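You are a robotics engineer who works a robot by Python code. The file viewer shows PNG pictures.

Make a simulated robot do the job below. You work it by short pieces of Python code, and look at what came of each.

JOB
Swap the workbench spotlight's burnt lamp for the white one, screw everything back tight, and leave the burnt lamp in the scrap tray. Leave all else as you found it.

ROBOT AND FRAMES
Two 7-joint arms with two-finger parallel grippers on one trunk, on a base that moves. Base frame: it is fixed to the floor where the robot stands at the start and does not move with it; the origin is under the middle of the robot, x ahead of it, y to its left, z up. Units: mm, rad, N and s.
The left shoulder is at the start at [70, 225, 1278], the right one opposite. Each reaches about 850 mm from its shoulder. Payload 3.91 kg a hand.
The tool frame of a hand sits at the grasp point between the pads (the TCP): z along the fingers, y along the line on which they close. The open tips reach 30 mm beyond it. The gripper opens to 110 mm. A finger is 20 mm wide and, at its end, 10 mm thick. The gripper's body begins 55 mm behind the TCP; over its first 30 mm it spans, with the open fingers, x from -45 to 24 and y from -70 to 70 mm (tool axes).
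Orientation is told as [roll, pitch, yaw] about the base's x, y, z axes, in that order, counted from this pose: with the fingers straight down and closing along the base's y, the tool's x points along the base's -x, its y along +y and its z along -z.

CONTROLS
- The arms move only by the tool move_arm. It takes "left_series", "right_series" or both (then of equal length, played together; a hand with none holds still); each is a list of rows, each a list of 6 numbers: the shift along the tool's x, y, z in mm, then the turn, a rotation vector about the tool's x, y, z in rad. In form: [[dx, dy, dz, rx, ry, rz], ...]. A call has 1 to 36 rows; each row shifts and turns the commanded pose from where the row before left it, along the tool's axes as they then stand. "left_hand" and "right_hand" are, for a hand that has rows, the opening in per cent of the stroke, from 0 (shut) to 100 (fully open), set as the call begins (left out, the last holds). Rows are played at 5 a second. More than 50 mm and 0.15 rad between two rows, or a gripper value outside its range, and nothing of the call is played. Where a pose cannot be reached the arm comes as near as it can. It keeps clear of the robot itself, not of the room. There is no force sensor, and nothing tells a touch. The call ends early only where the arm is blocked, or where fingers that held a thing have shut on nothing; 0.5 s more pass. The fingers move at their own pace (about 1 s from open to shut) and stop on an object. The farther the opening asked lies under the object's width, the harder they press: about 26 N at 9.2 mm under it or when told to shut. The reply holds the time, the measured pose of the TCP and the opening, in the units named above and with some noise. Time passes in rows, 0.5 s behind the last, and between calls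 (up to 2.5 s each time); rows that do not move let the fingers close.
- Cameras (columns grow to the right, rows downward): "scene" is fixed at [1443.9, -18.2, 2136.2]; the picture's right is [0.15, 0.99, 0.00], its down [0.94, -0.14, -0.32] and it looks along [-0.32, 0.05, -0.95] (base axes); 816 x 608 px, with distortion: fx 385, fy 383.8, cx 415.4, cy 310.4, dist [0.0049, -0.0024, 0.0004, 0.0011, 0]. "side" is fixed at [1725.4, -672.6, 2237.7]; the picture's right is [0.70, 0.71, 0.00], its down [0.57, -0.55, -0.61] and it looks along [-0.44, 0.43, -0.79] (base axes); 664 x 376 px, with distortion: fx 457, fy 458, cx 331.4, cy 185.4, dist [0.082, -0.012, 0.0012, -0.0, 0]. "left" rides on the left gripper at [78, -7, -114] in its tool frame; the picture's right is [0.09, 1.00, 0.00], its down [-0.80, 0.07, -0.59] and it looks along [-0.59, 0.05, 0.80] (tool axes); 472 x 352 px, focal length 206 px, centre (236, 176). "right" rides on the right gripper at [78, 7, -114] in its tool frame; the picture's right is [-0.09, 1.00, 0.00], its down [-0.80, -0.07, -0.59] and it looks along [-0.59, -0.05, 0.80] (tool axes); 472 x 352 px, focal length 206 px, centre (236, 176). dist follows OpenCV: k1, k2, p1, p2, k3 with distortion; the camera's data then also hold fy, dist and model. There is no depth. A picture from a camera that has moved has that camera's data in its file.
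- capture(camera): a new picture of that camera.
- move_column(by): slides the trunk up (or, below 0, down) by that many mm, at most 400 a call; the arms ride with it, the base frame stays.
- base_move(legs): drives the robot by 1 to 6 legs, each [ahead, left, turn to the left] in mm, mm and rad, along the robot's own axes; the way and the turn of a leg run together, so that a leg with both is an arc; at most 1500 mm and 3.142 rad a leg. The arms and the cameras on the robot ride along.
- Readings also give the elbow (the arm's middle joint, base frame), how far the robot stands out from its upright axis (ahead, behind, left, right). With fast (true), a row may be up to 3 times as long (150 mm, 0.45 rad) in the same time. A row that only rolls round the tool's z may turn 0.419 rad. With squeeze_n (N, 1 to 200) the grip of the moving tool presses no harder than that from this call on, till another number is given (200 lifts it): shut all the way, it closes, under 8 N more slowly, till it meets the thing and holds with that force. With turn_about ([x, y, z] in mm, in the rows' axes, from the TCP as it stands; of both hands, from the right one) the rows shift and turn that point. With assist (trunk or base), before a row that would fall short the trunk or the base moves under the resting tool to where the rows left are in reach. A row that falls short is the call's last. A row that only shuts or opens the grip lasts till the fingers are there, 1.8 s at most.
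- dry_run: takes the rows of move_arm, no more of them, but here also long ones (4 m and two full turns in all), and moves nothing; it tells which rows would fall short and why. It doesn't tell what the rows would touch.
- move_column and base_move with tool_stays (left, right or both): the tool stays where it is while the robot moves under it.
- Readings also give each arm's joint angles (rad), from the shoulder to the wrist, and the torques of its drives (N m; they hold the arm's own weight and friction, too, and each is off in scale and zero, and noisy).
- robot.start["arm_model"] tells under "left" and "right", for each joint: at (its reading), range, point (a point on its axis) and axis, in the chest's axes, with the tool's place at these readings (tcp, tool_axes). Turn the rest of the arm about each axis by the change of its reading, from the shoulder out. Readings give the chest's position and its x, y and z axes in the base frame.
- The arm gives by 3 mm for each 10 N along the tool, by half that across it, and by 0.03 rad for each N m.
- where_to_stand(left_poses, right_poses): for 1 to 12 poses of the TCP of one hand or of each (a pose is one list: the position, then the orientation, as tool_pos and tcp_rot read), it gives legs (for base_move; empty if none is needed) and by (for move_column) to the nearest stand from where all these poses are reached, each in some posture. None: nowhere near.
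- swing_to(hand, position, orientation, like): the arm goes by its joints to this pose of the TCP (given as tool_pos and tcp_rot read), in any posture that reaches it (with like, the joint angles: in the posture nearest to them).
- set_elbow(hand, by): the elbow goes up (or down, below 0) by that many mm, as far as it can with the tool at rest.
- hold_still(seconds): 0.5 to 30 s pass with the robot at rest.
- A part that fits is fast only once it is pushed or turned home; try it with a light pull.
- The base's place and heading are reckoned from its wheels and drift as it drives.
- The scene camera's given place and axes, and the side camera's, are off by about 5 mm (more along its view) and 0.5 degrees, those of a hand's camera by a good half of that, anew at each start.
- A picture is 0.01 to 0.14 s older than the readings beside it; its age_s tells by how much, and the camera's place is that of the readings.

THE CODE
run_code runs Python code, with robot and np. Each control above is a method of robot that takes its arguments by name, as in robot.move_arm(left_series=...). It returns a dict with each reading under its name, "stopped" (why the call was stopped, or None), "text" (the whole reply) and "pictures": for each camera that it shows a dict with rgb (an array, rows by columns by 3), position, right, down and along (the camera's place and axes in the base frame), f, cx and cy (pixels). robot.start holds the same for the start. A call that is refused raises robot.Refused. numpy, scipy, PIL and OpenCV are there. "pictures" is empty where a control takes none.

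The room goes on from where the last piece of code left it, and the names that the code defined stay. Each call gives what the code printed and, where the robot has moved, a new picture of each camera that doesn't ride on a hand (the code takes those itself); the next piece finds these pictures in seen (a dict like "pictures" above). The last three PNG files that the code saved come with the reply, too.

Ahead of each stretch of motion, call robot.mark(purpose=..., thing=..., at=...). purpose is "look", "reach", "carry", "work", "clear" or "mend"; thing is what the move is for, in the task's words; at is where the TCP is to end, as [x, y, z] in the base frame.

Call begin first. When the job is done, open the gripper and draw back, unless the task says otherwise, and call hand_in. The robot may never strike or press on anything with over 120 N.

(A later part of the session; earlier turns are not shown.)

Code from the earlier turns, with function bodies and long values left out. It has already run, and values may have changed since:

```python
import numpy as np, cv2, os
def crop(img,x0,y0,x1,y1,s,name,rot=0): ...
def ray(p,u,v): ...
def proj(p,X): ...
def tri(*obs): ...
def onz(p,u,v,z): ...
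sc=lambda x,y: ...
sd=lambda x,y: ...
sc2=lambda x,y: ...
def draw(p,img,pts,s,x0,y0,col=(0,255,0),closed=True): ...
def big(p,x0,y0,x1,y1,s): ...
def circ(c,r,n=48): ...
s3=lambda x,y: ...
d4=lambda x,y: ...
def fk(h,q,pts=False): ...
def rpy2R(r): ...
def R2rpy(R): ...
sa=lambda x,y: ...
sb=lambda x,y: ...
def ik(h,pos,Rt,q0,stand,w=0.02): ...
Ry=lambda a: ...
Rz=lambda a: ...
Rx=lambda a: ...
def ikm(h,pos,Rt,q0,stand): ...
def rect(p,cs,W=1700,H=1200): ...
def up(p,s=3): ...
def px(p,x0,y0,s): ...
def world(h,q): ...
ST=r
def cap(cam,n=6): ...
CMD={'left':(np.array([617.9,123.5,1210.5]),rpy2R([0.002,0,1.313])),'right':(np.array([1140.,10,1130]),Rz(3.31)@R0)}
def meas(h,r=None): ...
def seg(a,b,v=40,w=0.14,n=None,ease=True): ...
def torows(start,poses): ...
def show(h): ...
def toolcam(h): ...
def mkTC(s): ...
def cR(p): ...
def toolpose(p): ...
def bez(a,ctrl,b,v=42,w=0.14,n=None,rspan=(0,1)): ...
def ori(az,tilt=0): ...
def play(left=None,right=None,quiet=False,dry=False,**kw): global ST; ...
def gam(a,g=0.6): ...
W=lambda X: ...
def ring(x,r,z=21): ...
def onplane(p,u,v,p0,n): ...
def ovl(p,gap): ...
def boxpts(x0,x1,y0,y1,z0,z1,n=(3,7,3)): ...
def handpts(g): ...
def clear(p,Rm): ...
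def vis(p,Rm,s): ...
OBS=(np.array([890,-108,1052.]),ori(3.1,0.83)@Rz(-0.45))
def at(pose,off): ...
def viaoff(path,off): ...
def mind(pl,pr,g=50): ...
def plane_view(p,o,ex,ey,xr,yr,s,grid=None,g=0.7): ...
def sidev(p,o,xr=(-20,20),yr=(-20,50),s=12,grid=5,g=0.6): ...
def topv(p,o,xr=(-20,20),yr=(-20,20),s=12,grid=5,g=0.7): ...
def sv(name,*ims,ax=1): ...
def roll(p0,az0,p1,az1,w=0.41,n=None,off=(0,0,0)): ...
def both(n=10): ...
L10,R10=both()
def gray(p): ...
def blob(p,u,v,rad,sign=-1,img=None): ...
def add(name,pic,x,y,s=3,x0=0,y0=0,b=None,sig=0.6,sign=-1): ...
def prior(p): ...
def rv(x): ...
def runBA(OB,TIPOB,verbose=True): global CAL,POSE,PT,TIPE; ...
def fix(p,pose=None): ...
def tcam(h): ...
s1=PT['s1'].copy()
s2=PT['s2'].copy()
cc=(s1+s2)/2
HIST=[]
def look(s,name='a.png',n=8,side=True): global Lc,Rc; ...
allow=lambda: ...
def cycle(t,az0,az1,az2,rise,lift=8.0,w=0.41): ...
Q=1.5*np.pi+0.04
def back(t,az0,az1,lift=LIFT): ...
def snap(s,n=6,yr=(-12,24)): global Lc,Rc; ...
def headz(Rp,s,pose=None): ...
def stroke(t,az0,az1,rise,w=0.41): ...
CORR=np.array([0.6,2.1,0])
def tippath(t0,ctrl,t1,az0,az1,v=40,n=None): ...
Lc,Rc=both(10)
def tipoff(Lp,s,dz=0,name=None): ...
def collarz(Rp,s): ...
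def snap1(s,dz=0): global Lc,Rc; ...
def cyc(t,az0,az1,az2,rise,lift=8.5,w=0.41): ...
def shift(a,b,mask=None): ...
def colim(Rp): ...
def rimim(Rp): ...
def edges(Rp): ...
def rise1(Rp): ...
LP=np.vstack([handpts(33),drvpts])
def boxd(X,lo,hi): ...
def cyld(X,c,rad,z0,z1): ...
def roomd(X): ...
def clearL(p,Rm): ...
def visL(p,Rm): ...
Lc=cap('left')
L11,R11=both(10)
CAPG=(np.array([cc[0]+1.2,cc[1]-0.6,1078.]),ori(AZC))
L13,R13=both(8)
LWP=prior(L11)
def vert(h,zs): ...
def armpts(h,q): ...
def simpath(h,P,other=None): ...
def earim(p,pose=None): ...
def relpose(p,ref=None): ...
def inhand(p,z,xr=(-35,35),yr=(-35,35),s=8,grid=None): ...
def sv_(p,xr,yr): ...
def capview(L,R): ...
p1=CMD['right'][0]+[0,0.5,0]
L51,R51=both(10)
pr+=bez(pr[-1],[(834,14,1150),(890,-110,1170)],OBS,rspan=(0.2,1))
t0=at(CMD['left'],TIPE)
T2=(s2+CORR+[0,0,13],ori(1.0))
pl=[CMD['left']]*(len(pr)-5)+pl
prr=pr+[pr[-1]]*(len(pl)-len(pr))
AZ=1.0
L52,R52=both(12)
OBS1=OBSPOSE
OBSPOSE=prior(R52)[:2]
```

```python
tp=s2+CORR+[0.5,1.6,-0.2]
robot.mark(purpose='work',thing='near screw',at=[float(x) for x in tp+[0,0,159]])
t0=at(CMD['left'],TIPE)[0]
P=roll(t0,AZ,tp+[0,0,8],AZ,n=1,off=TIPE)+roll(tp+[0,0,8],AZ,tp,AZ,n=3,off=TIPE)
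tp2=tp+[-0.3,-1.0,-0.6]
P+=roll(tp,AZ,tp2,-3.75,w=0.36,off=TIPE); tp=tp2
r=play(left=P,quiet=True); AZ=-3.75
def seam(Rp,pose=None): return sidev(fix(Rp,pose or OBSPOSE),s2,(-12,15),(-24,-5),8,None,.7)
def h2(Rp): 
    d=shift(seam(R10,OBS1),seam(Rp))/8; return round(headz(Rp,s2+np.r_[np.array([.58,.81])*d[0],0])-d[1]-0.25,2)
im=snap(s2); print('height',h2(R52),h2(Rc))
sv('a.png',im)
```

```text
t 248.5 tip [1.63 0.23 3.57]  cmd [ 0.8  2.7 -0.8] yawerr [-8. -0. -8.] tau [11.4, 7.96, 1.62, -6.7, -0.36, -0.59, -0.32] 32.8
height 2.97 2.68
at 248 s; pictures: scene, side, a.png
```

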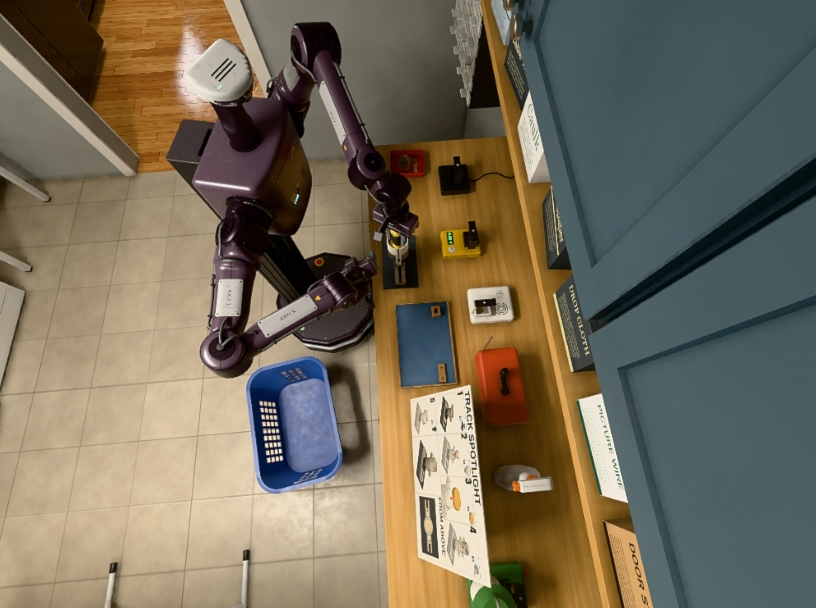

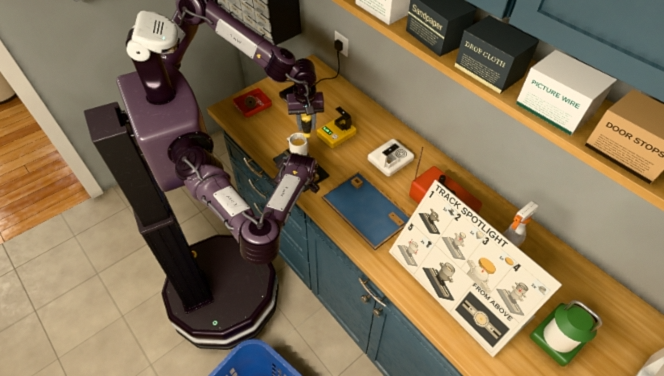

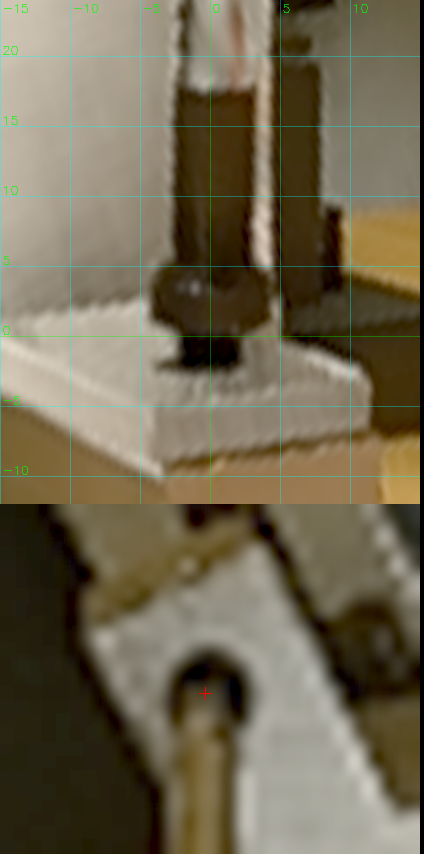

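```python
sv('a.png',*[gam(big(p,200,85,280,210,7),.6) for p in(HIST[10][0],L52,Lc)])
sv('b.png',*[sidev(fix(p,ps_),s2,(-30,25),(-25,110),7,5) for p,ps_ in((HIST[10][1],OBS1),(R52,OBSPOSE),(Rc,OBSPOSE))])
```

```text
at 248 s; pictures: a.png, b.png
```

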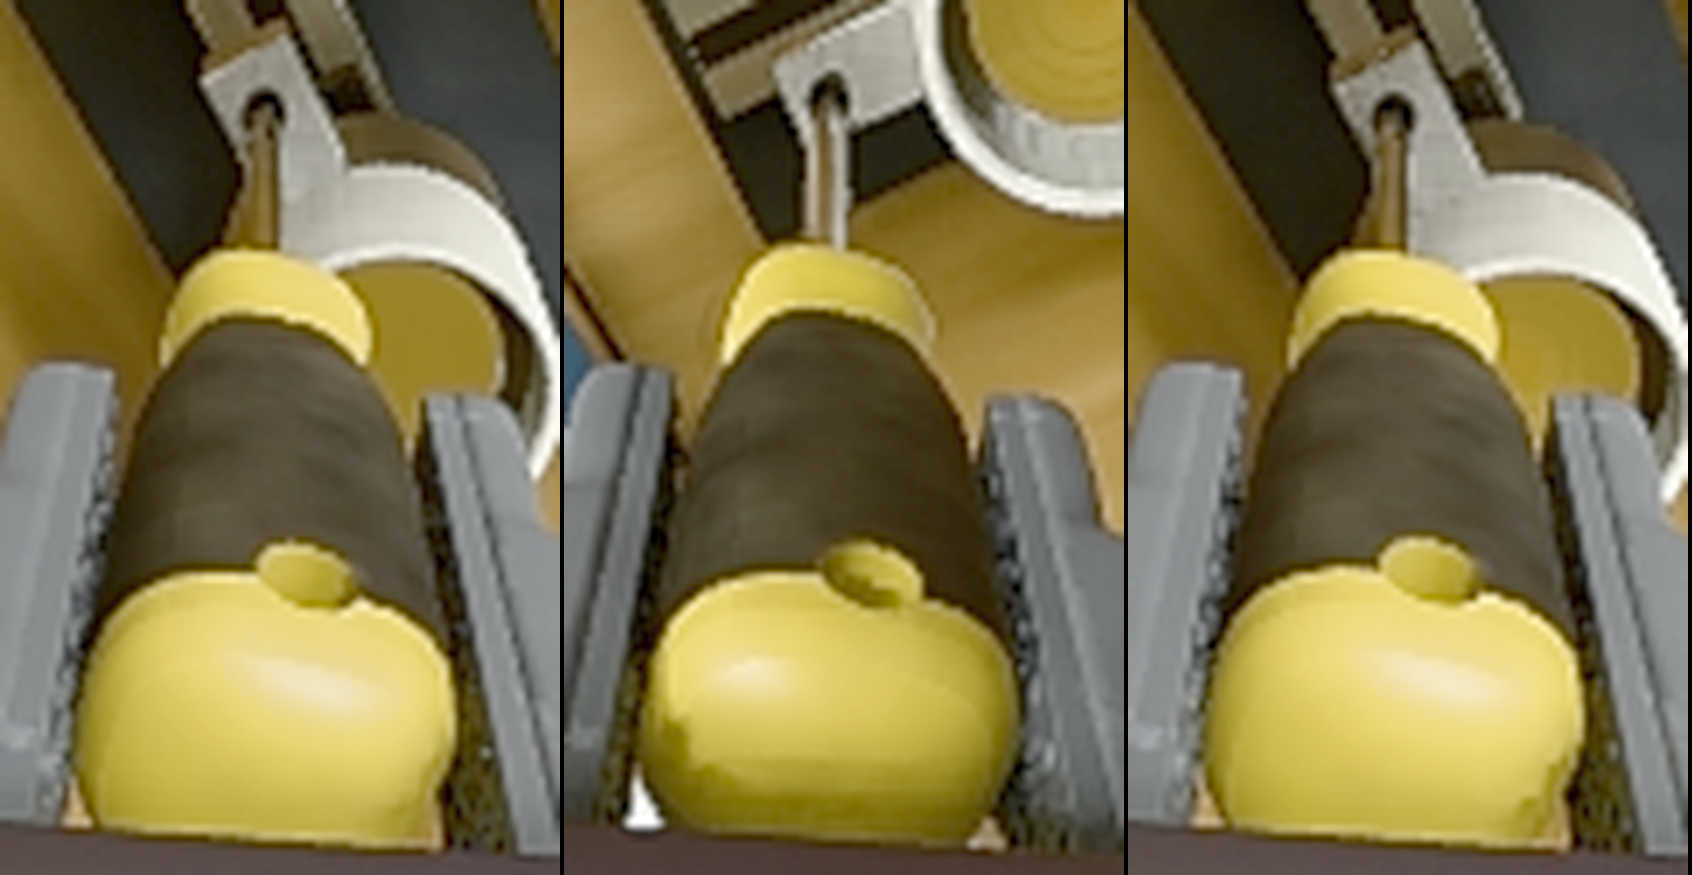

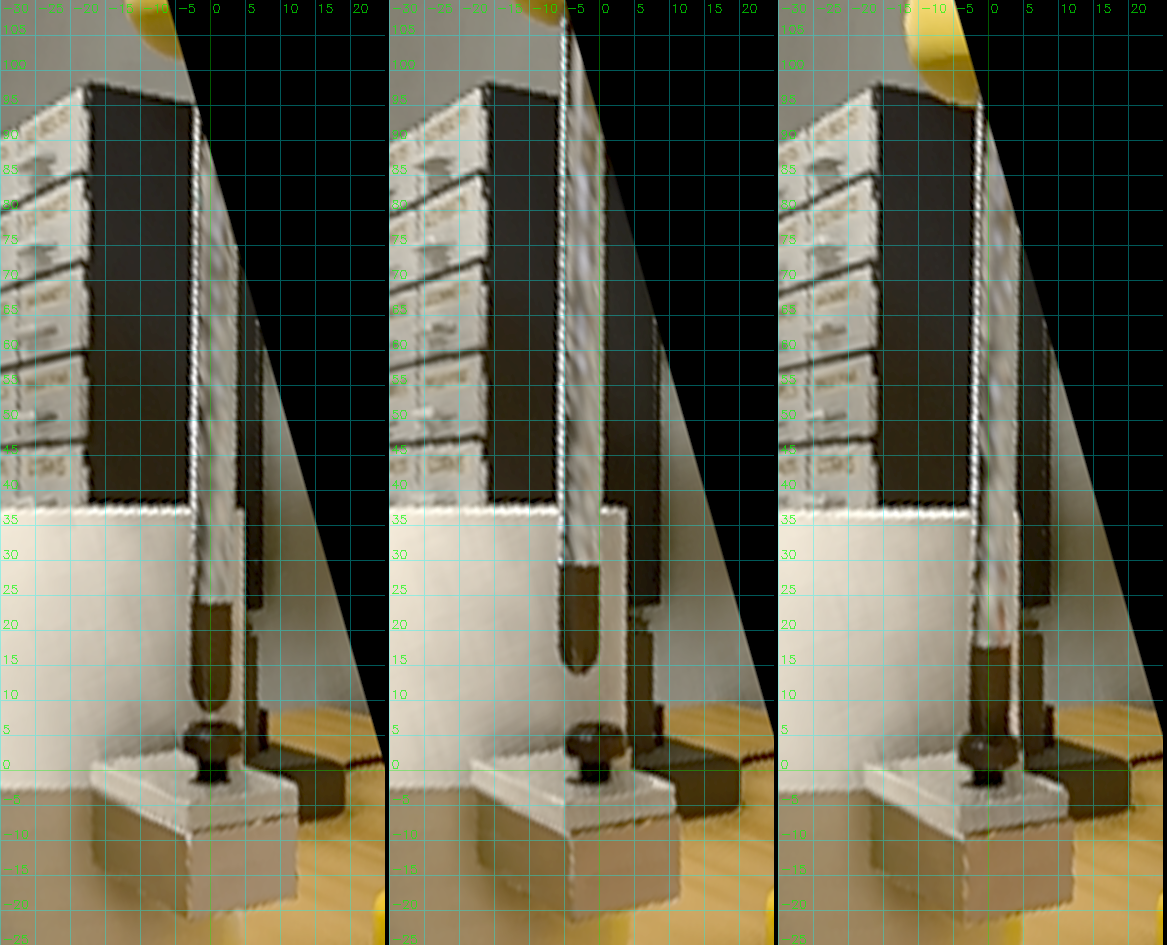

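```python
def edge1(im,zs,sign):
    pr_=im.astype(float).mean(2).mean(1); d=np.clip(sign*np.gradient(pr_),0,None); d=np.where(d>d.max()*.5,d,0); return float((d*zs).sum()/d.sum())
def trans(Rp,pose,zc):
    f=fix(Rp,pose); im=sidev(f,s2,(-1.5,1.5),(zc-3,zc+3),10,None,1.); zs=zc+3-(np.arange(im.shape[0])+.5)/10
    im2=sidev(f,s2,(-14,-6),(34,41),10,None,1.); z2=41-(np.arange(im2.shape[0])+.5)/10
    return edge1(im,zs,-1)-edge1(im2,z2,1)
T0=np.mean([trans(HIST[1][1],OBS1,15)-0.12,trans(HIST[2][1],OBS1,15.5)-0.66]); print(trans(HIST[1][1],OBS1,15),trans(HIST[2][1],OBS1,15.5))
hh=trans(Rc,OBSPOSE,17)-T0; print(hh)
TIPE0=TIPE.copy(); TIPE=TIPE0+[-1.2,0,0]
def cycT(t1,az1,az2,drop,lift=8.5,w=0.41):
    t0=at(CMD['left'],TIPE)[0]; u0=t0+[0,0,lift]; u1=np.array([t1[0],t1[1],u0[2]])
    return roll(t0,AZ,u0,AZ,n=2,off=TIPE)+roll(u0,AZ,u1,az1,off=TIPE)+roll(u1,az1,t1,az1,n=2,off=TIPE)+roll(t1,az1,t1-[0,0,drop],az2,w,off=TIPE)
tp=np.array([s2[0]+0.9,s2[1]+2.4,tp[2]+0.3]); ims=[]
for i in range(4):
    r=play(left=cycT(tp,1.0,1.0-Q,0.6),quiet=True); tp=tp-[0,0,.6]; AZ=1.0-Q
    ims.append(snap(s2)); h=trans(Rc,OBSPOSE,14.5+hh)-T0; print('h',round(h,2))
    ok=0.3<hh-h<0.9; hh=h
    if r['stopped'] or not ok: break
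sv('a.png',*ims)
```

```text
-22.53198349205748 -21.947286394336867
3.126954976906795
  t 254.5 tip [1.12 0.38 3.01]  cmd [ 0.9  2.4 -1.1] yawerr [ -2.   3. -10.] tau [11.47, 7.07, 1.82, -7.21, -0.14, -0.21, -0.27] 32.8
h 2.31
  t 260.5 tip [ 3.41 -0.31  5.03]  cmd [ 0.9  2.4 -1.7] yawerr [-8. -7. -1.] tau [8.51, 5.83, 0.87, -4.77, -0.19, -0.61, -0.24] 32.9
h 5.0
at 260 s; pictures: scene, side, a.png
```

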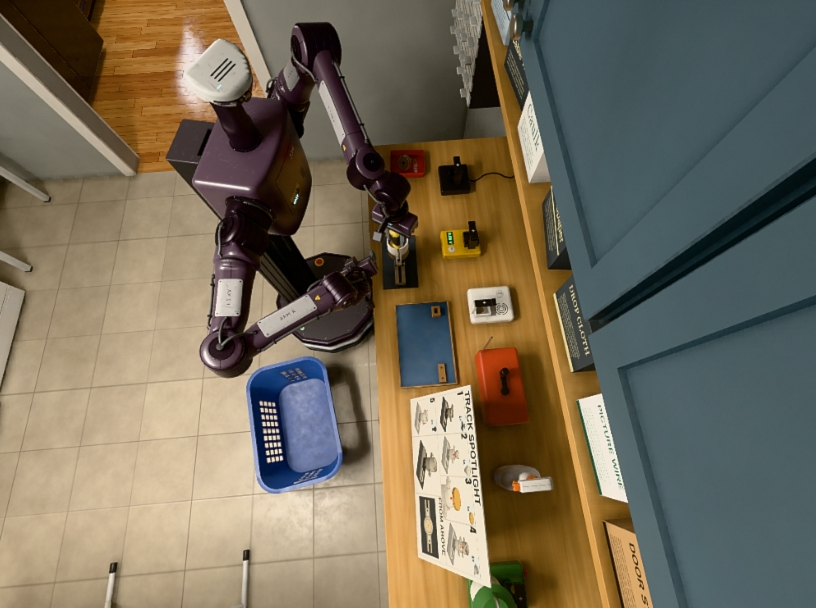

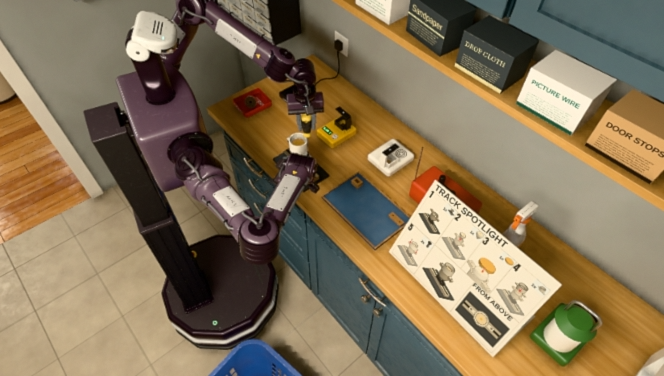

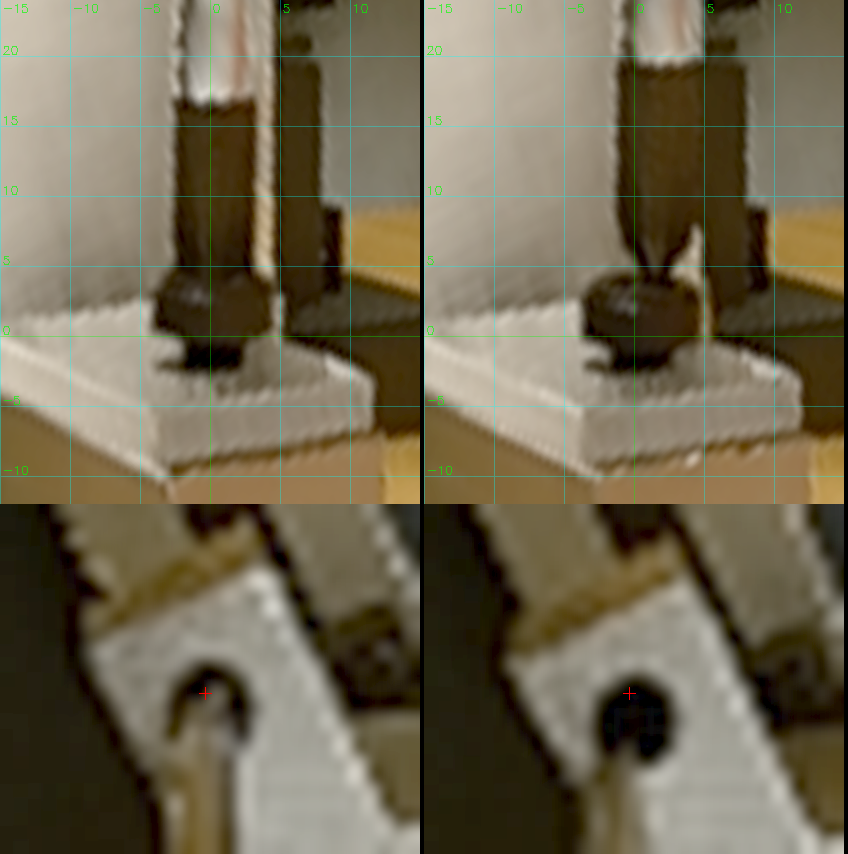

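```python
robot.mark(purpose='mend',thing='screwdriver',at=[float(x) for x in CMD['left'][0]+[0,0,13]])
Lm,Rm_=Lc,Rc
t0=at(CMD['left'],TIPE)[0]; u0=t0+[0,0,13]
r=play(left=roll(t0,AZ,u0,AZ,n=2,off=TIPE)); L53,R53=both(8)
r=play(left=roll(u0,AZ,u0,1.0,off=TIPE)); AZ=1.0; L54,R54=both(8)
sv('a.png',*[gam(big(p,200,85,280,210,7),.6) for p in(L52,L53,L54)])
sv('b.png',*[sidev(fix(p,OBSPOSE),s2,(-25,20),(-12,100),8,5) for p in(R53,R54)])
```

```text
left t 261.3 pos [ 886.    14.2 1205.7] err [-0.12 -2.41  1.9 ] rot err(mrad) [-3. -5. -4.] gap 32.9 
   q [2.604, -0.237, -2.22, 1.45, -0.653, 1.084, -1.611] tau [12.36, 8.27, 2.33, -8.15, -0.05, 0.07, -0.29]
left t 264.9 pos [ 886.5   11.3 1204.6] err [ 0.74 -3.52  0.8 ] rot err(mrad) [ 1.  1. -2.] gap 32.9 
   q [2.375, -0.192, -1.934, 1.314, -1.271, 0.89, 2.754] tau [14.34, 7.64, 5.66, -6.5, -0.23, 0.04, -0.21]
at 265 s; pictures: scene, side, a.png, b.png
```

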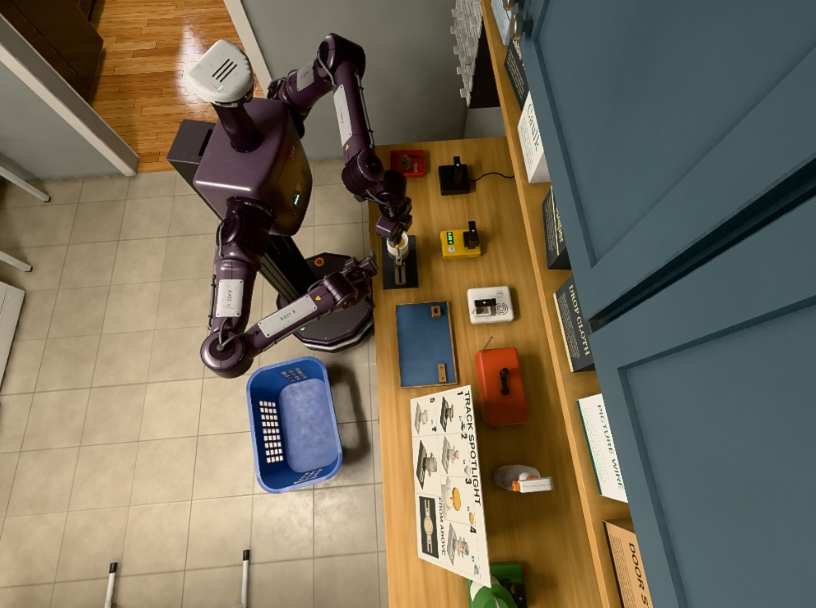

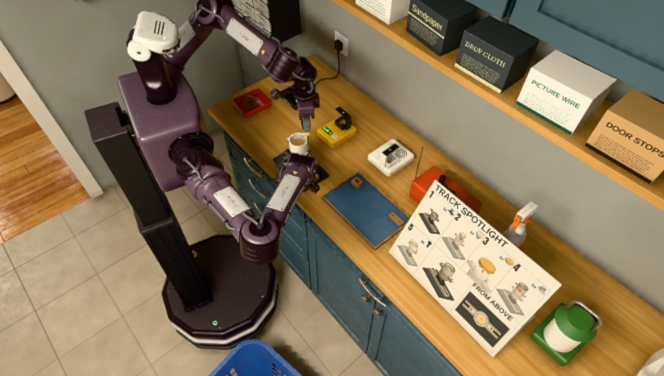

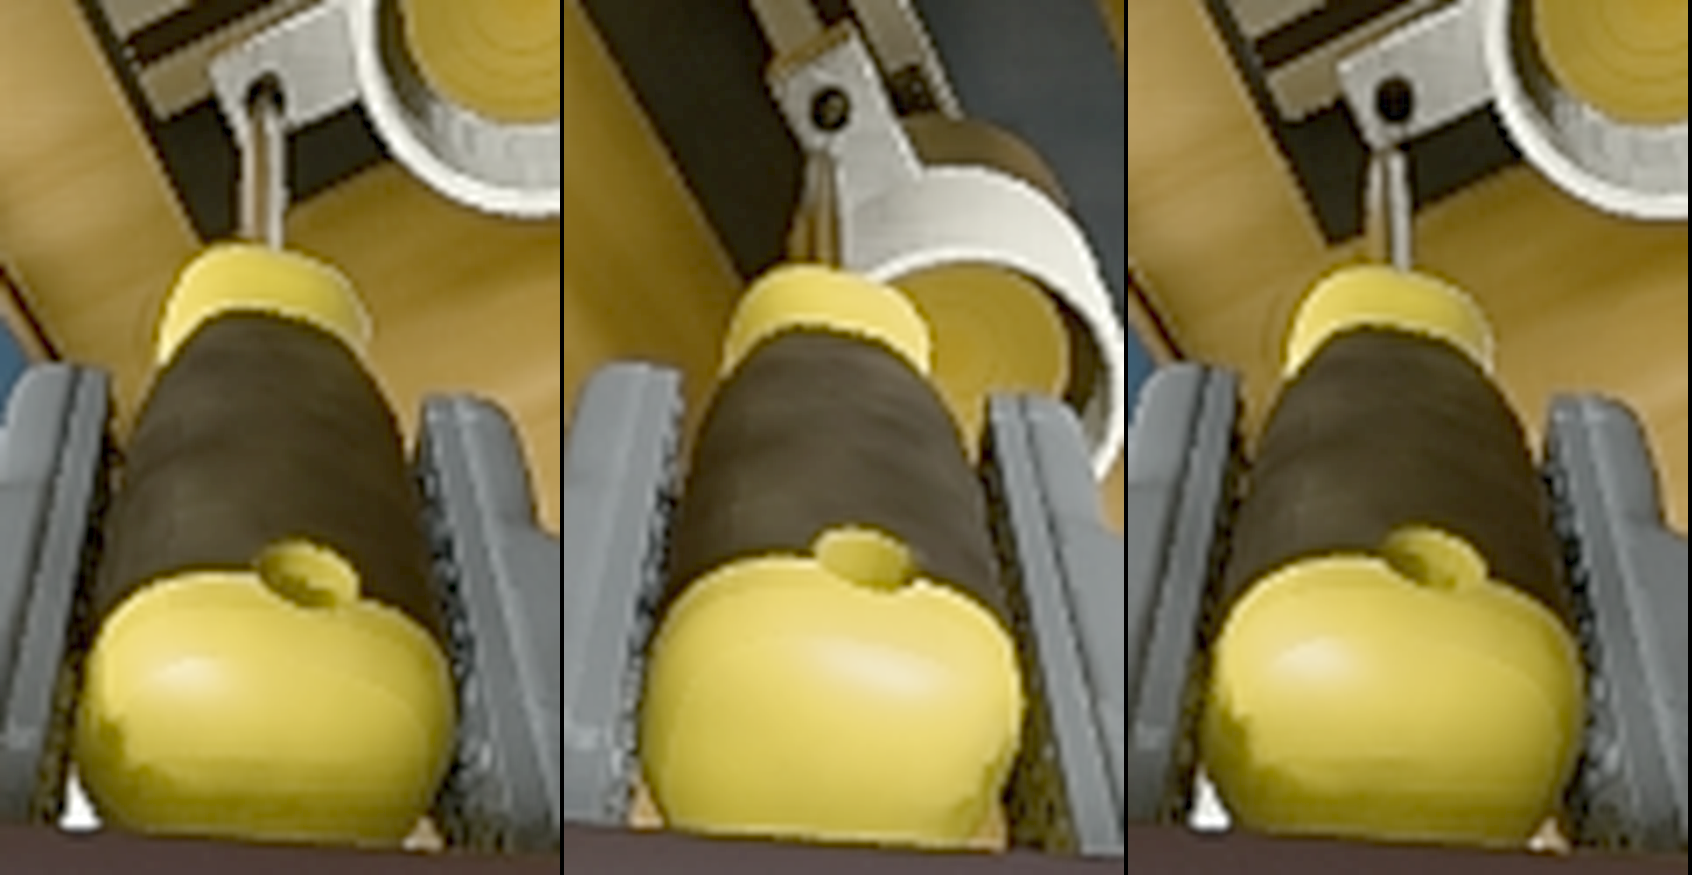

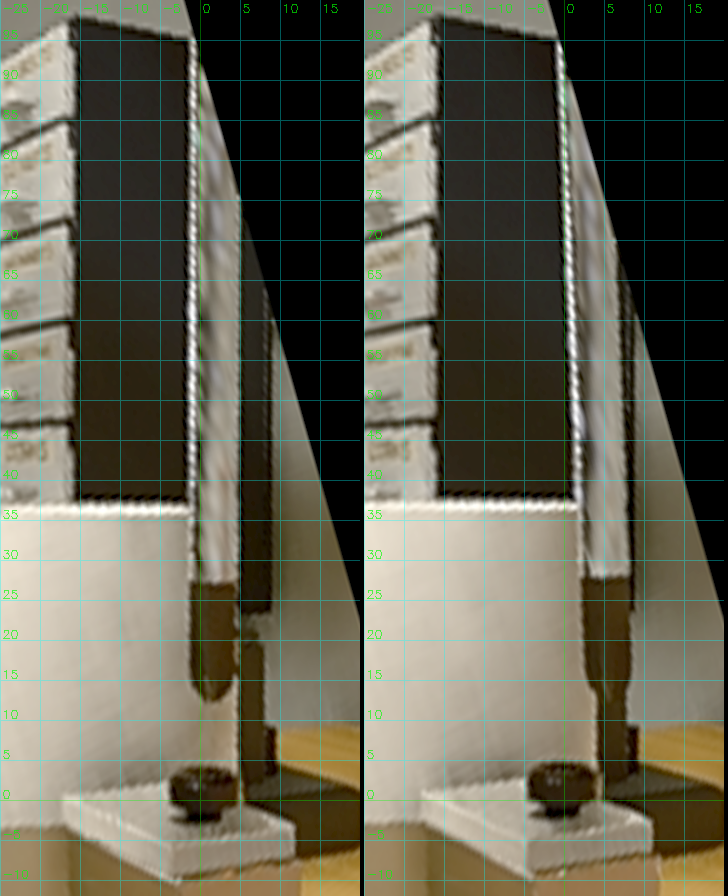

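```python
TIPE=np.array([-7.9,0.8,158.7])
t0=at(CMD['left'],TIPE)[0]; print(t0-s2)
tp=t0+[-3.9,-4.0,0]; tp[2]=s2[2]-1.3; print(tp-s2)
P=roll(t0,AZ,tp+[0,0,8],AZ,n=2,off=TIPE)+roll(tp+[0,0,8],AZ,tp,AZ,n=3,off=TIPE)
r=play(left=P,quiet=True)
im=snap(s2); print('h',trans(Rc,OBSPOSE,17.5)-T0); sv('a.png',im)
```

```text
[ 5.25  8.39 11.53]
[ 1.35  4.39 -1.3 ]
  t 266.2 tip [0.96 1.8  2.68]  cmd [ 1.35  4.39 -1.3 ] yawerr [-0.  1. -1.] tau [12.81, 5.37, 5.1, -5.57, 0.01, -0.12, -0.22] 32.9
h 1.7984966228966783
at 266 s; pictures: scene, side, a.png
```

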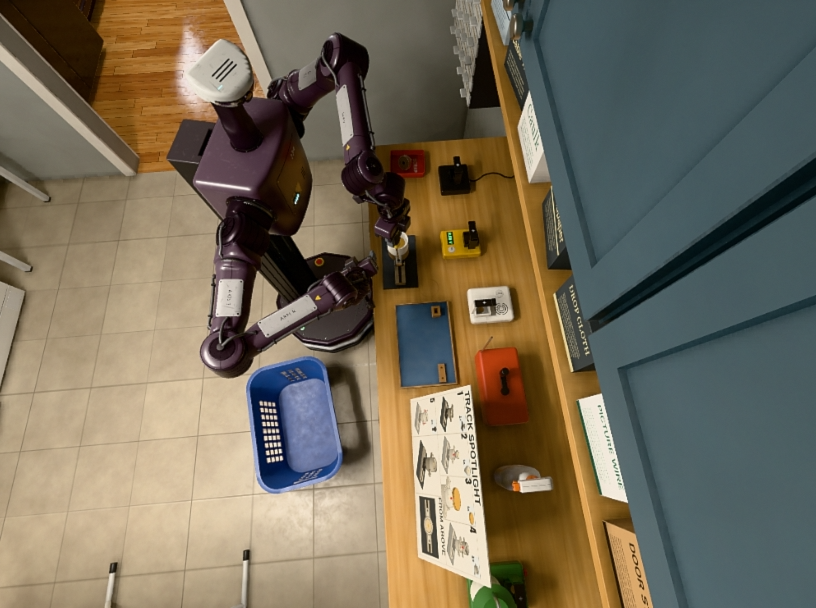

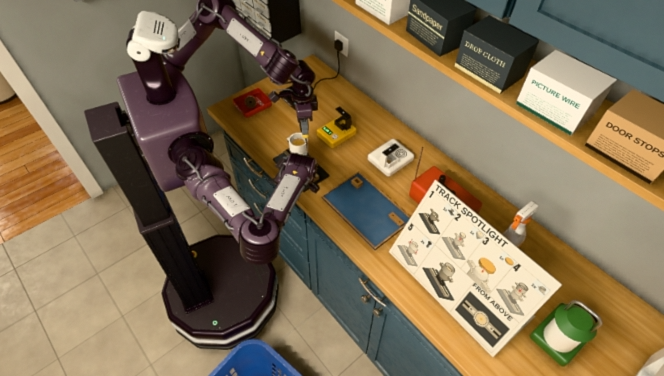

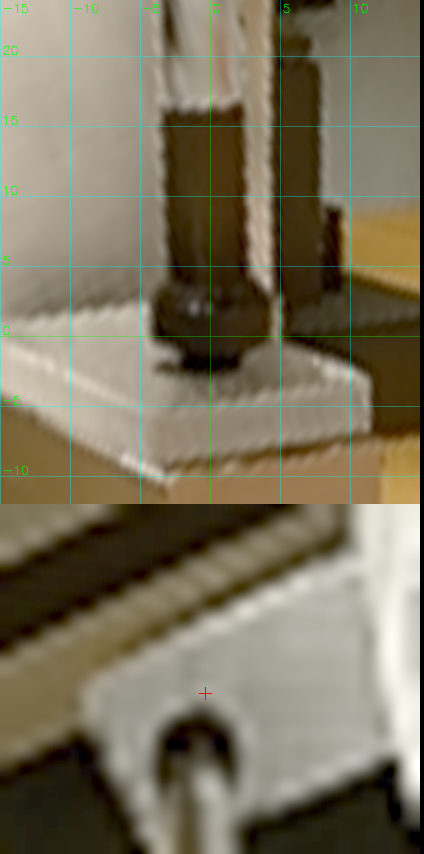

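```python
def pivot(Lp):
    a=big(L52,214,116,264,140,6); b=big(Lp,214,116,264,140,6)
    f=lambda im:np.repeat((np.clip((im[...,1].astype(float)-im[...,2]-25)/40,0,1)*np.clip((im[...,1].astype(float)-110)/40,0,1)*255)[...,None],3,2)
    def edge(p):
        col=big(p,232,124,243,140,8).astype(float)[...,1].mean(1); d=np.clip(-np.gradient(col),0,None); d=np.where(d>d.max()*.5,d,0); return (d*np.arange(len(d))).sum()/d.sum()/8
    return round(-(edge(Lp)-edge(L52))/(edge(L54)-edge(L52))*8.0,1)
print([pivot(p) for p in(L10,HIST[10][0],L53,Lc)])
robot.mark(purpose='work',thing='near screw',at=[float(x) for x in s2+[0,3,158]])
TIPE=TIPE0.copy(); CORR=np.array([0.1,3.1,0])
t0=at(CMD['left'],TIPE)[0]; tp=s2+CORR+[0,0,-2.0]; print(t0-s2)
P=roll(t0,AZ,tp+[.4,.5,0],AZ,n=5,off=TIPE)+roll(tp+[.4,.5,0],AZ,tp+[-.3,0,-.6],1.0-Q,w=0.3,off=TIPE)
r=play(left=P,quiet=True); AZ=1.0-Q; tp=tp-[0,0,.6]
im=snap(s2); hh=trans(Rc,OBSPOSE,16.5)-T0; print('h',hh,'pivot',pivot(Lc)); sv('a.png',im)
```

```text
[np.float64(-3.2), np.float64(-2.9), np.float64(-8.5), np.float64(-7.7)]
[-3.65 -2.61 -1.53]
  t 271.0 tip [-0.3   0.55  1.1 ]  cmd [-0.2  3.1 -2.6] yawerr [-2.  1. -4.] tau [10.19, 7.65, 1.57, -6.36, -0.25, -0.07, -0.26] 32.8
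h 1.3342453088453112 pivot -2.1
at 271 s; pictures: scene, side, a.png
```

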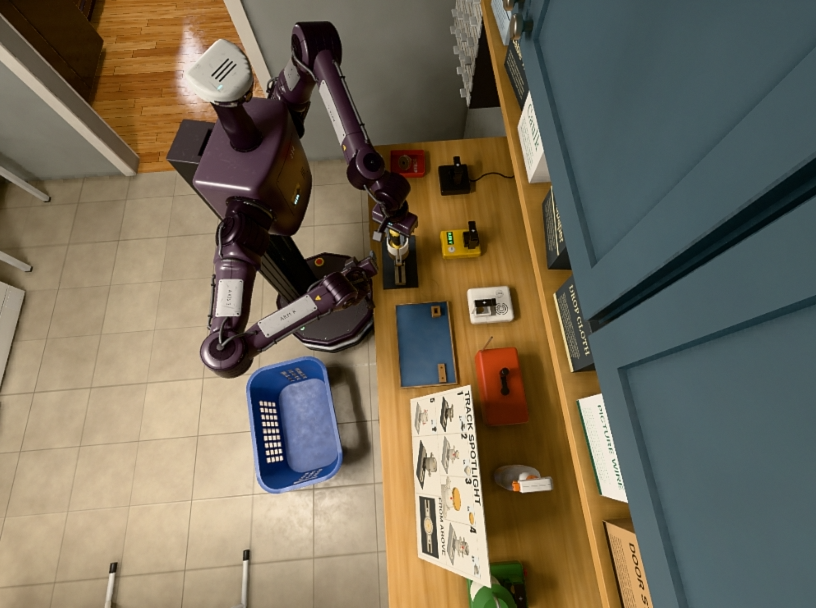

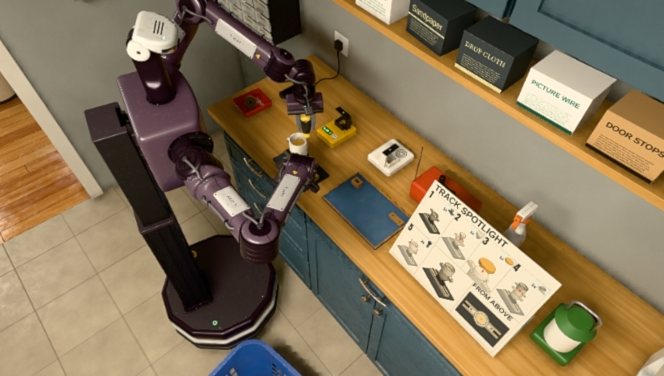

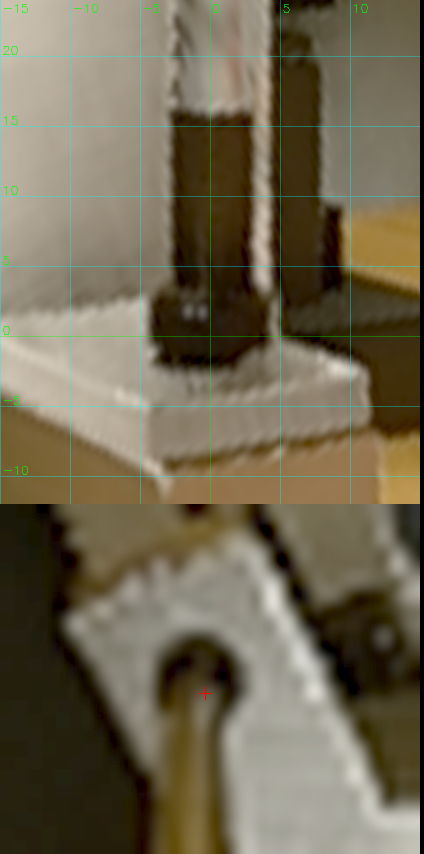

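```python
ims=[]
def piv(): return round(pivot(Lc)+3.2,1)
r=play(left=cycT(tp,1.0,1.0-Q,0.6,w=0.32),quiet=True); tp=tp-[0,0,.6]; AZ=1.0-Q
ims.append(snap(s2)); h=trans(Rc,OBSPOSE,15.5)-T0; print('h',round(h,2),'pivot',piv())
if 0.55<h<1.0 and abs(piv())<2:
    r=play(left=cycT(tp,1.0,-1.8,0.35,w=0.32),quiet=True); tp=tp-[0,0,.35]; AZ=-1.8
    ims.append(snap(s2)); h=trans(Rc,OBSPOSE,15)-T0; print('h',round(h,2),'pivot',piv())
sv('a.png',*ims)
```

```text
t 277.6 tip [ 0.73 -0.07  1.01]  cmd [ 0.1  3.1 -3.2] yawerr [-8. -9. -6.] tau [11.63, 6.28, 1.31, -6.75, -0.38, -0.14, -0.31] 32.5
h 0.7 pivot 0.3
  t 283.1 tip [1.65 2.52 1.  ]  cmd [ 0.1   3.1  -3.55] yawerr [ 2. -9. -9.] tau [11.31, 7.57, 2.86, -6.69, -0.08, 0.56, -0.27] 32.5
h 0.28 pivot -0.1
at 283 s; pictures: scene, side, a.png
```

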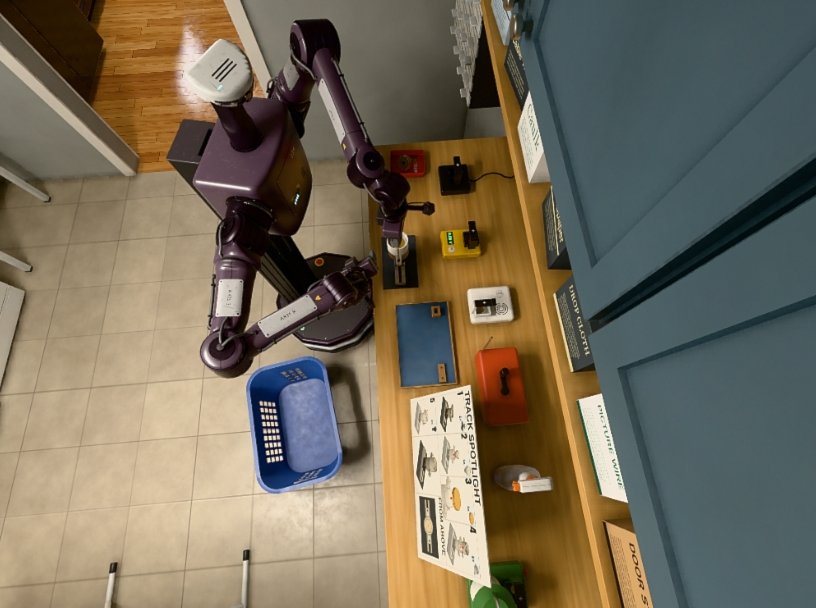

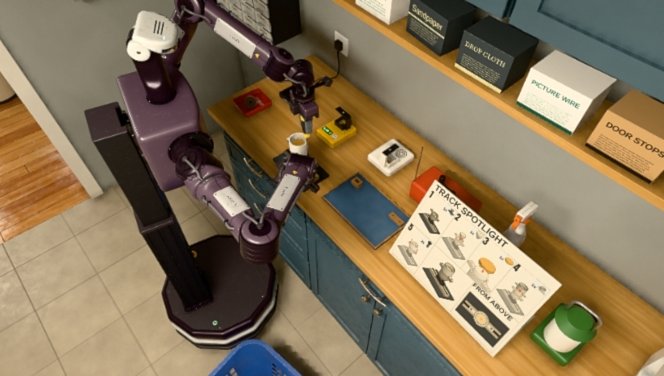

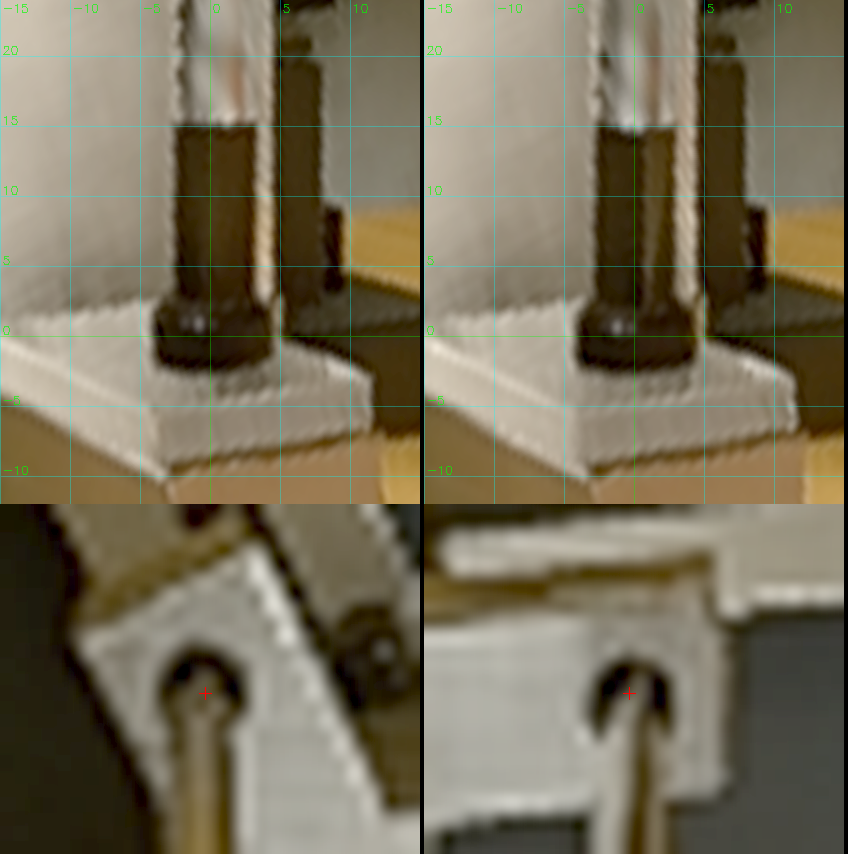

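```python
def hrot(Lp):
    im=big(Lp,225,158,262,168,8).astype(float); y=np.clip((im[...,1]-im[...,2]-25)/25,0,1)
    rows=np.where(y.sum(1)>40)[0]
    if len(rows)==0: return None
    seg_=y[rows[0]:rows[0]+14]; u=225+((seg_.sum(0)*np.arange(y.shape[1])).sum()/seg_.sum()+.5)/8-.5
    return round(float(np.degrees(np.arcsin(np.clip((u-237.5)/28.5,-1,1)))),1)
print([hrot(p) for p in(L10,L52,L54,Lc)])
def step(da,dt=(0,0,0),s=None,near=True):
    global AZ,tp
    t0=at(CMD['left'],TIPE)[0]; tp=t0+np.array(dt,float)
    r=play(left=roll(t0,AZ,tp,AZ+da,w=0.25,off=TIPE),quiet=True); AZ+=da
    if near: im=snap(s2); h=trans(Rc,OBSPOSE,15)-T0
    else: im,h=snapF()
    print('   AZ',round(AZ,2),'h',round(h,2),'pivot',piv(),'handle',hrot(Lc),'tau7',ST['left_joint torques'][6])
    return im,h,ST['left_joint torques'][6]
ims=[]
for da,dt in[(-1.0,(-0.5,-0.6,-0.3)),(-0.5,(0,0,0)),(-0.4,(0,.3,0)),(-0.3,(0,0,0)),(-0.3,(0,0,0))]:
    im,h,t7=step(da,dt); ims.append(im)
    if t7<-0.40 or h>0.8: break
sv('a.png',*[i[:504] for i in ims[-4:]])
```

```text
[10.2, 9.8, 8.6, -14.4]
  t 284.2 tip [-0.37 -1.45  0.37]  cmd [-0.4   2.5  -3.85] yawerr [ 2. -5. -6.] tau [10.61, 7.0, 2.16, -5.72, -0.38, 0.31, -0.26] 32.5
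   AZ -2.8 h 0.26 pivot 1.5 handle 5.3 tau7 -0.26
  t 285.0 tip [-0.82 -0.14 -0.89]  cmd [-0.4   2.5  -3.85] yawerr [ 2. -4. -2.] tau [12.1, 6.92, 2.52, -6.59, -0.27, 0.54, -0.29] 32.5
   AZ -3.3 h 0.1 pivot 2.0 handle 5.9 tau7 -0.29
  t 285.8 tip [-1.09  0.87 -0.52]  cmd [-0.4   2.8  -3.85] yawerr [ 7. -4. -8.] tau [11.74, 7.68, 3.12, -6.42, 0.07, 0.16, -0.24] 32.5
   AZ -3.7 h 0.11 pivot 2.6 handle 6.4 tau7 -0.24
  t 286.5 tip [-1.98  0.56  0.63]  cmd [-0.4   2.8  -3.85] yawerr [ 6. -4. -7.] tau [11.13, 7.24, 2.17, -6.08, -0.16, 0.19, -0.26] 32.5
   AZ -4.0 h 0.1 pivot 2.6 handle 6.8 tau7 -0.26
  t 287.2 tip [-1.14  1.19  0.03]  cmd [-0.4   2.8  -3.85] yawerr [ 7. -4. -6.] tau [10.67, 7.26, 2.6, -6.42, -0.19, 0.4, -0.26] 32.5
   AZ -4.3 h 0.11 pivot 2.2 handle 6.9 tau7 -0.26
at 287 s; pictures: scene, side, a.png
```

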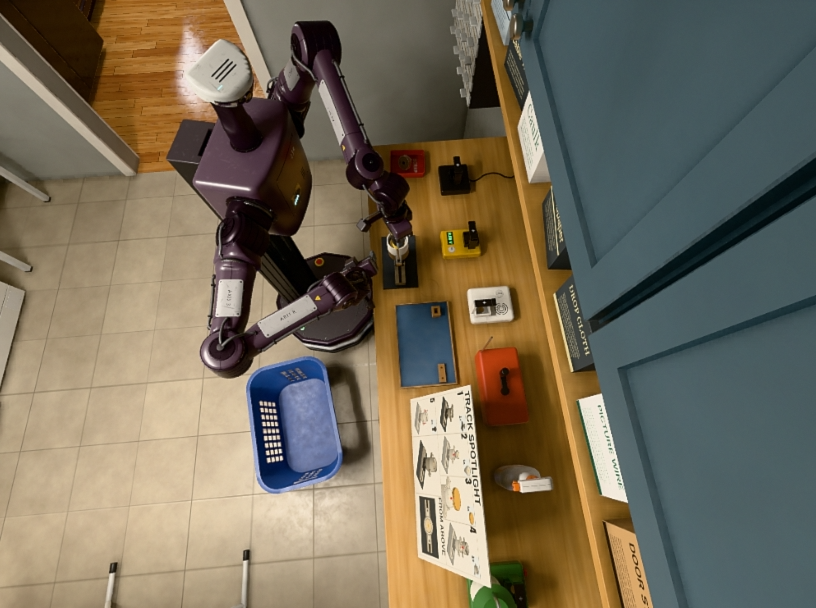

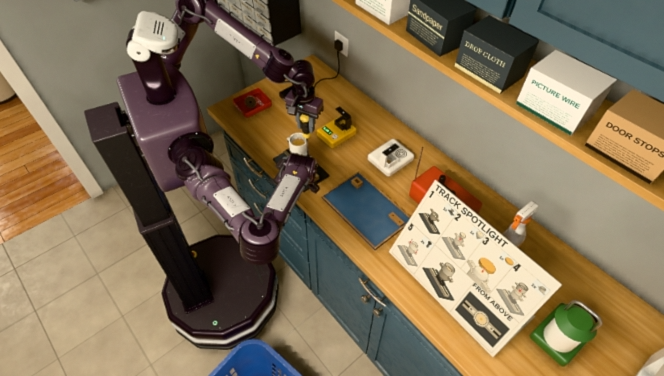

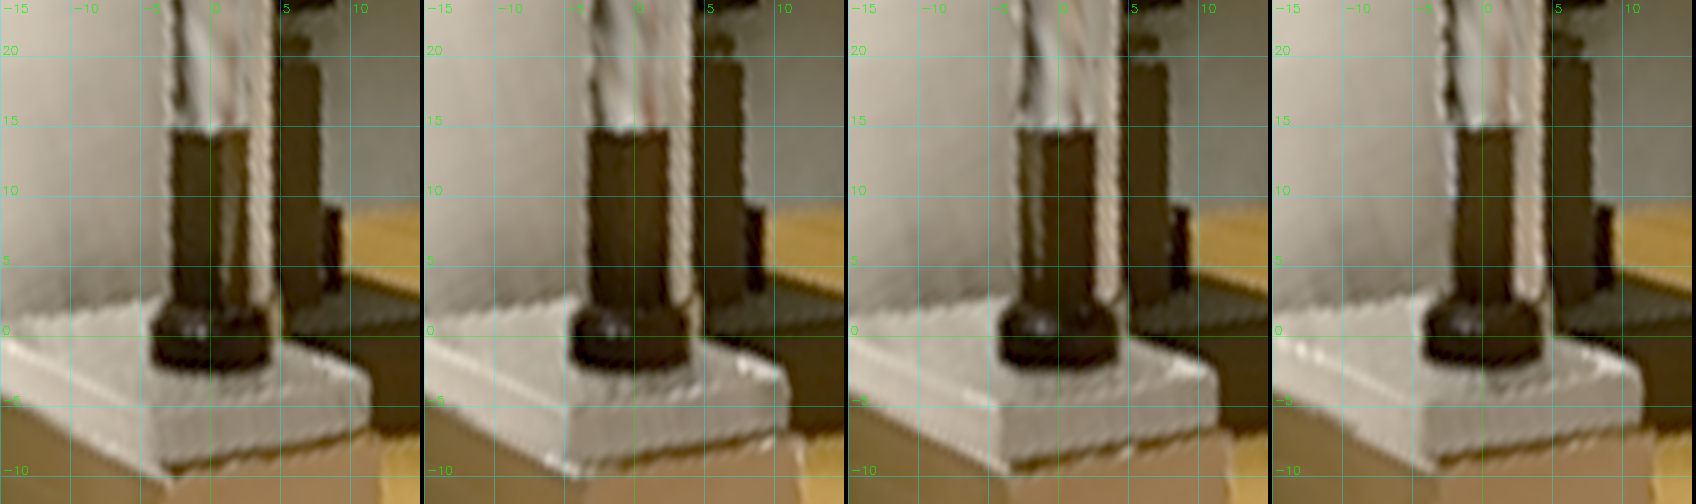

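```python
robot.mark(purpose='work',thing='near screw of the spotlight cap',at=list(map(float,CMD['left'][0])))
ims=[]
for da in (-0.28,-0.28):
    im,h,t7=step(da,(0,0,-0.03)); ims.append(im)
    if t7<-0.42: break
sv('a.png',*ims)
```

```text
t 288.2 tip [-0.26  0.68  0.46]  cmd [-0.4   2.8  -3.88] yawerr [ 1. -8. -7.] tau [11.26, 7.51, 2.78, -6.51, -0.04, 0.64, -0.28] 32.5
   AZ -4.58 h 0.0 pivot 2.2 handle 6.9 tau7 -0.28
  t 289.0 tip [ 0.19  0.76 -0.77]  cmd [-0.4   2.8  -3.91] yawerr [-1. -4. -4.] tau [10.93, 7.69, 2.5, -6.16, -0.37, 0.72, -0.23] 32.5
   AZ -4.86 h 0.05 pivot 1.5 handle 6.9 tau7 -0.23
at 289 s; pictures: scene, side, a.png
```

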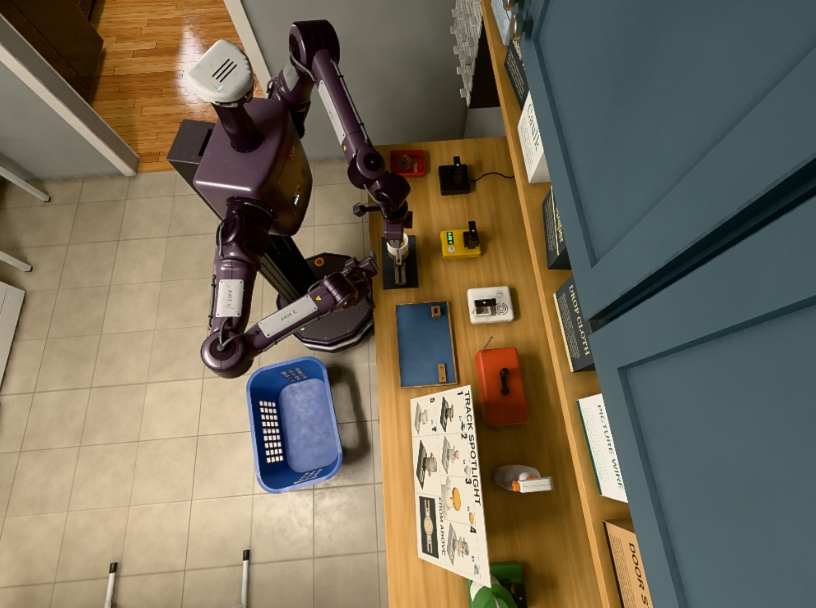

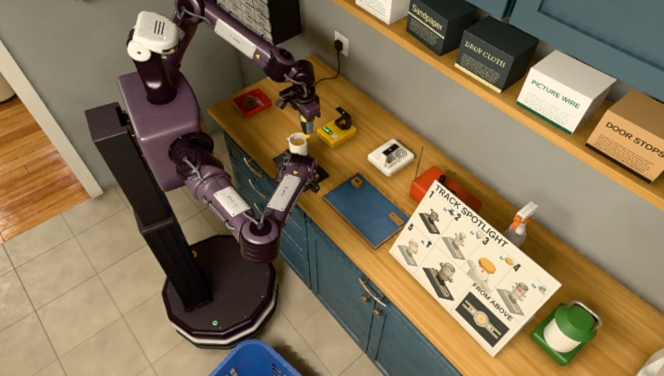

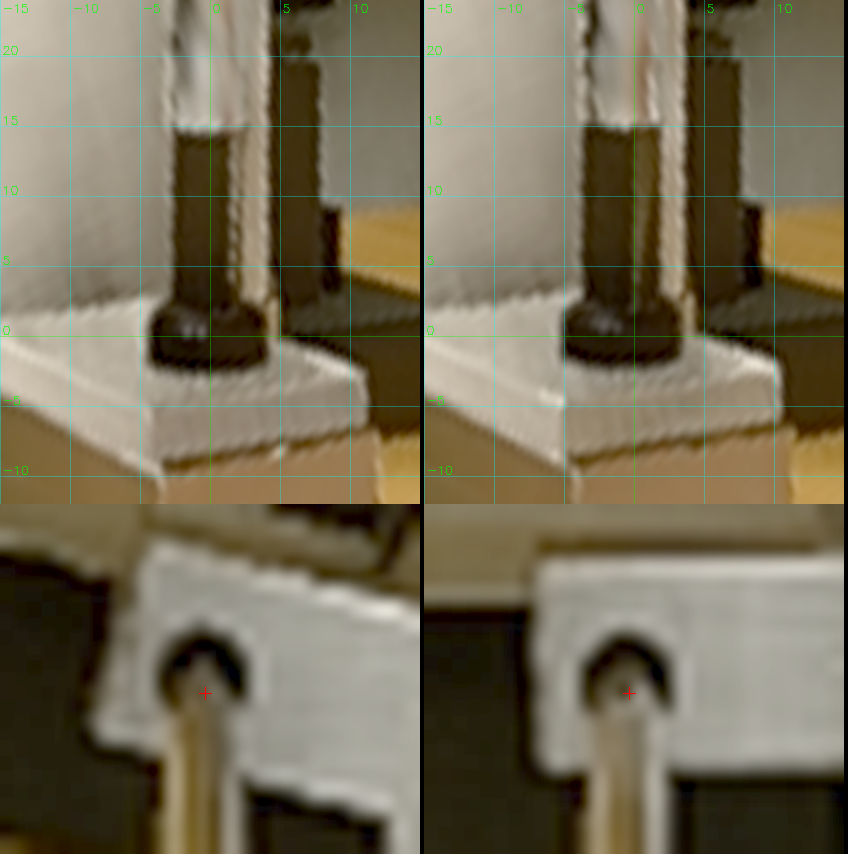

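```python
robot.mark(purpose='work',thing='near screw of the spotlight cap',at=list(map(float,CMD['left'][0])))
az1=AZ+np.pi+0.04; az2=az1-0.35
P=cycT(tp,az1,az2,0.03,w=0.2); print(len(P))
play(left=P,quiet=True); AZ=az2; tp=at(CMD['left'],TIPE)[0]
im=snap(s2); h=trans(Rc,OBSPOSE,15)-T0
print('AZ',AZ,'h',h,piv(),hrot(Lc))
sv('a.png',ims[-1],im)
```

```text
14
  t 292.1 tip [-2.06 -0.27  2.48]  cmd [-0.4   2.8  -3.94] yawerr [-2.  3.  5.] tau [11.29, 4.34, 3.45, -4.6, 0.11, -0.13, -0.28] 32.5
AZ -2.0284073464102073 h 2.958203152855557 1.3 -14.9
at 292 s; pictures: scene, side, a.png
```

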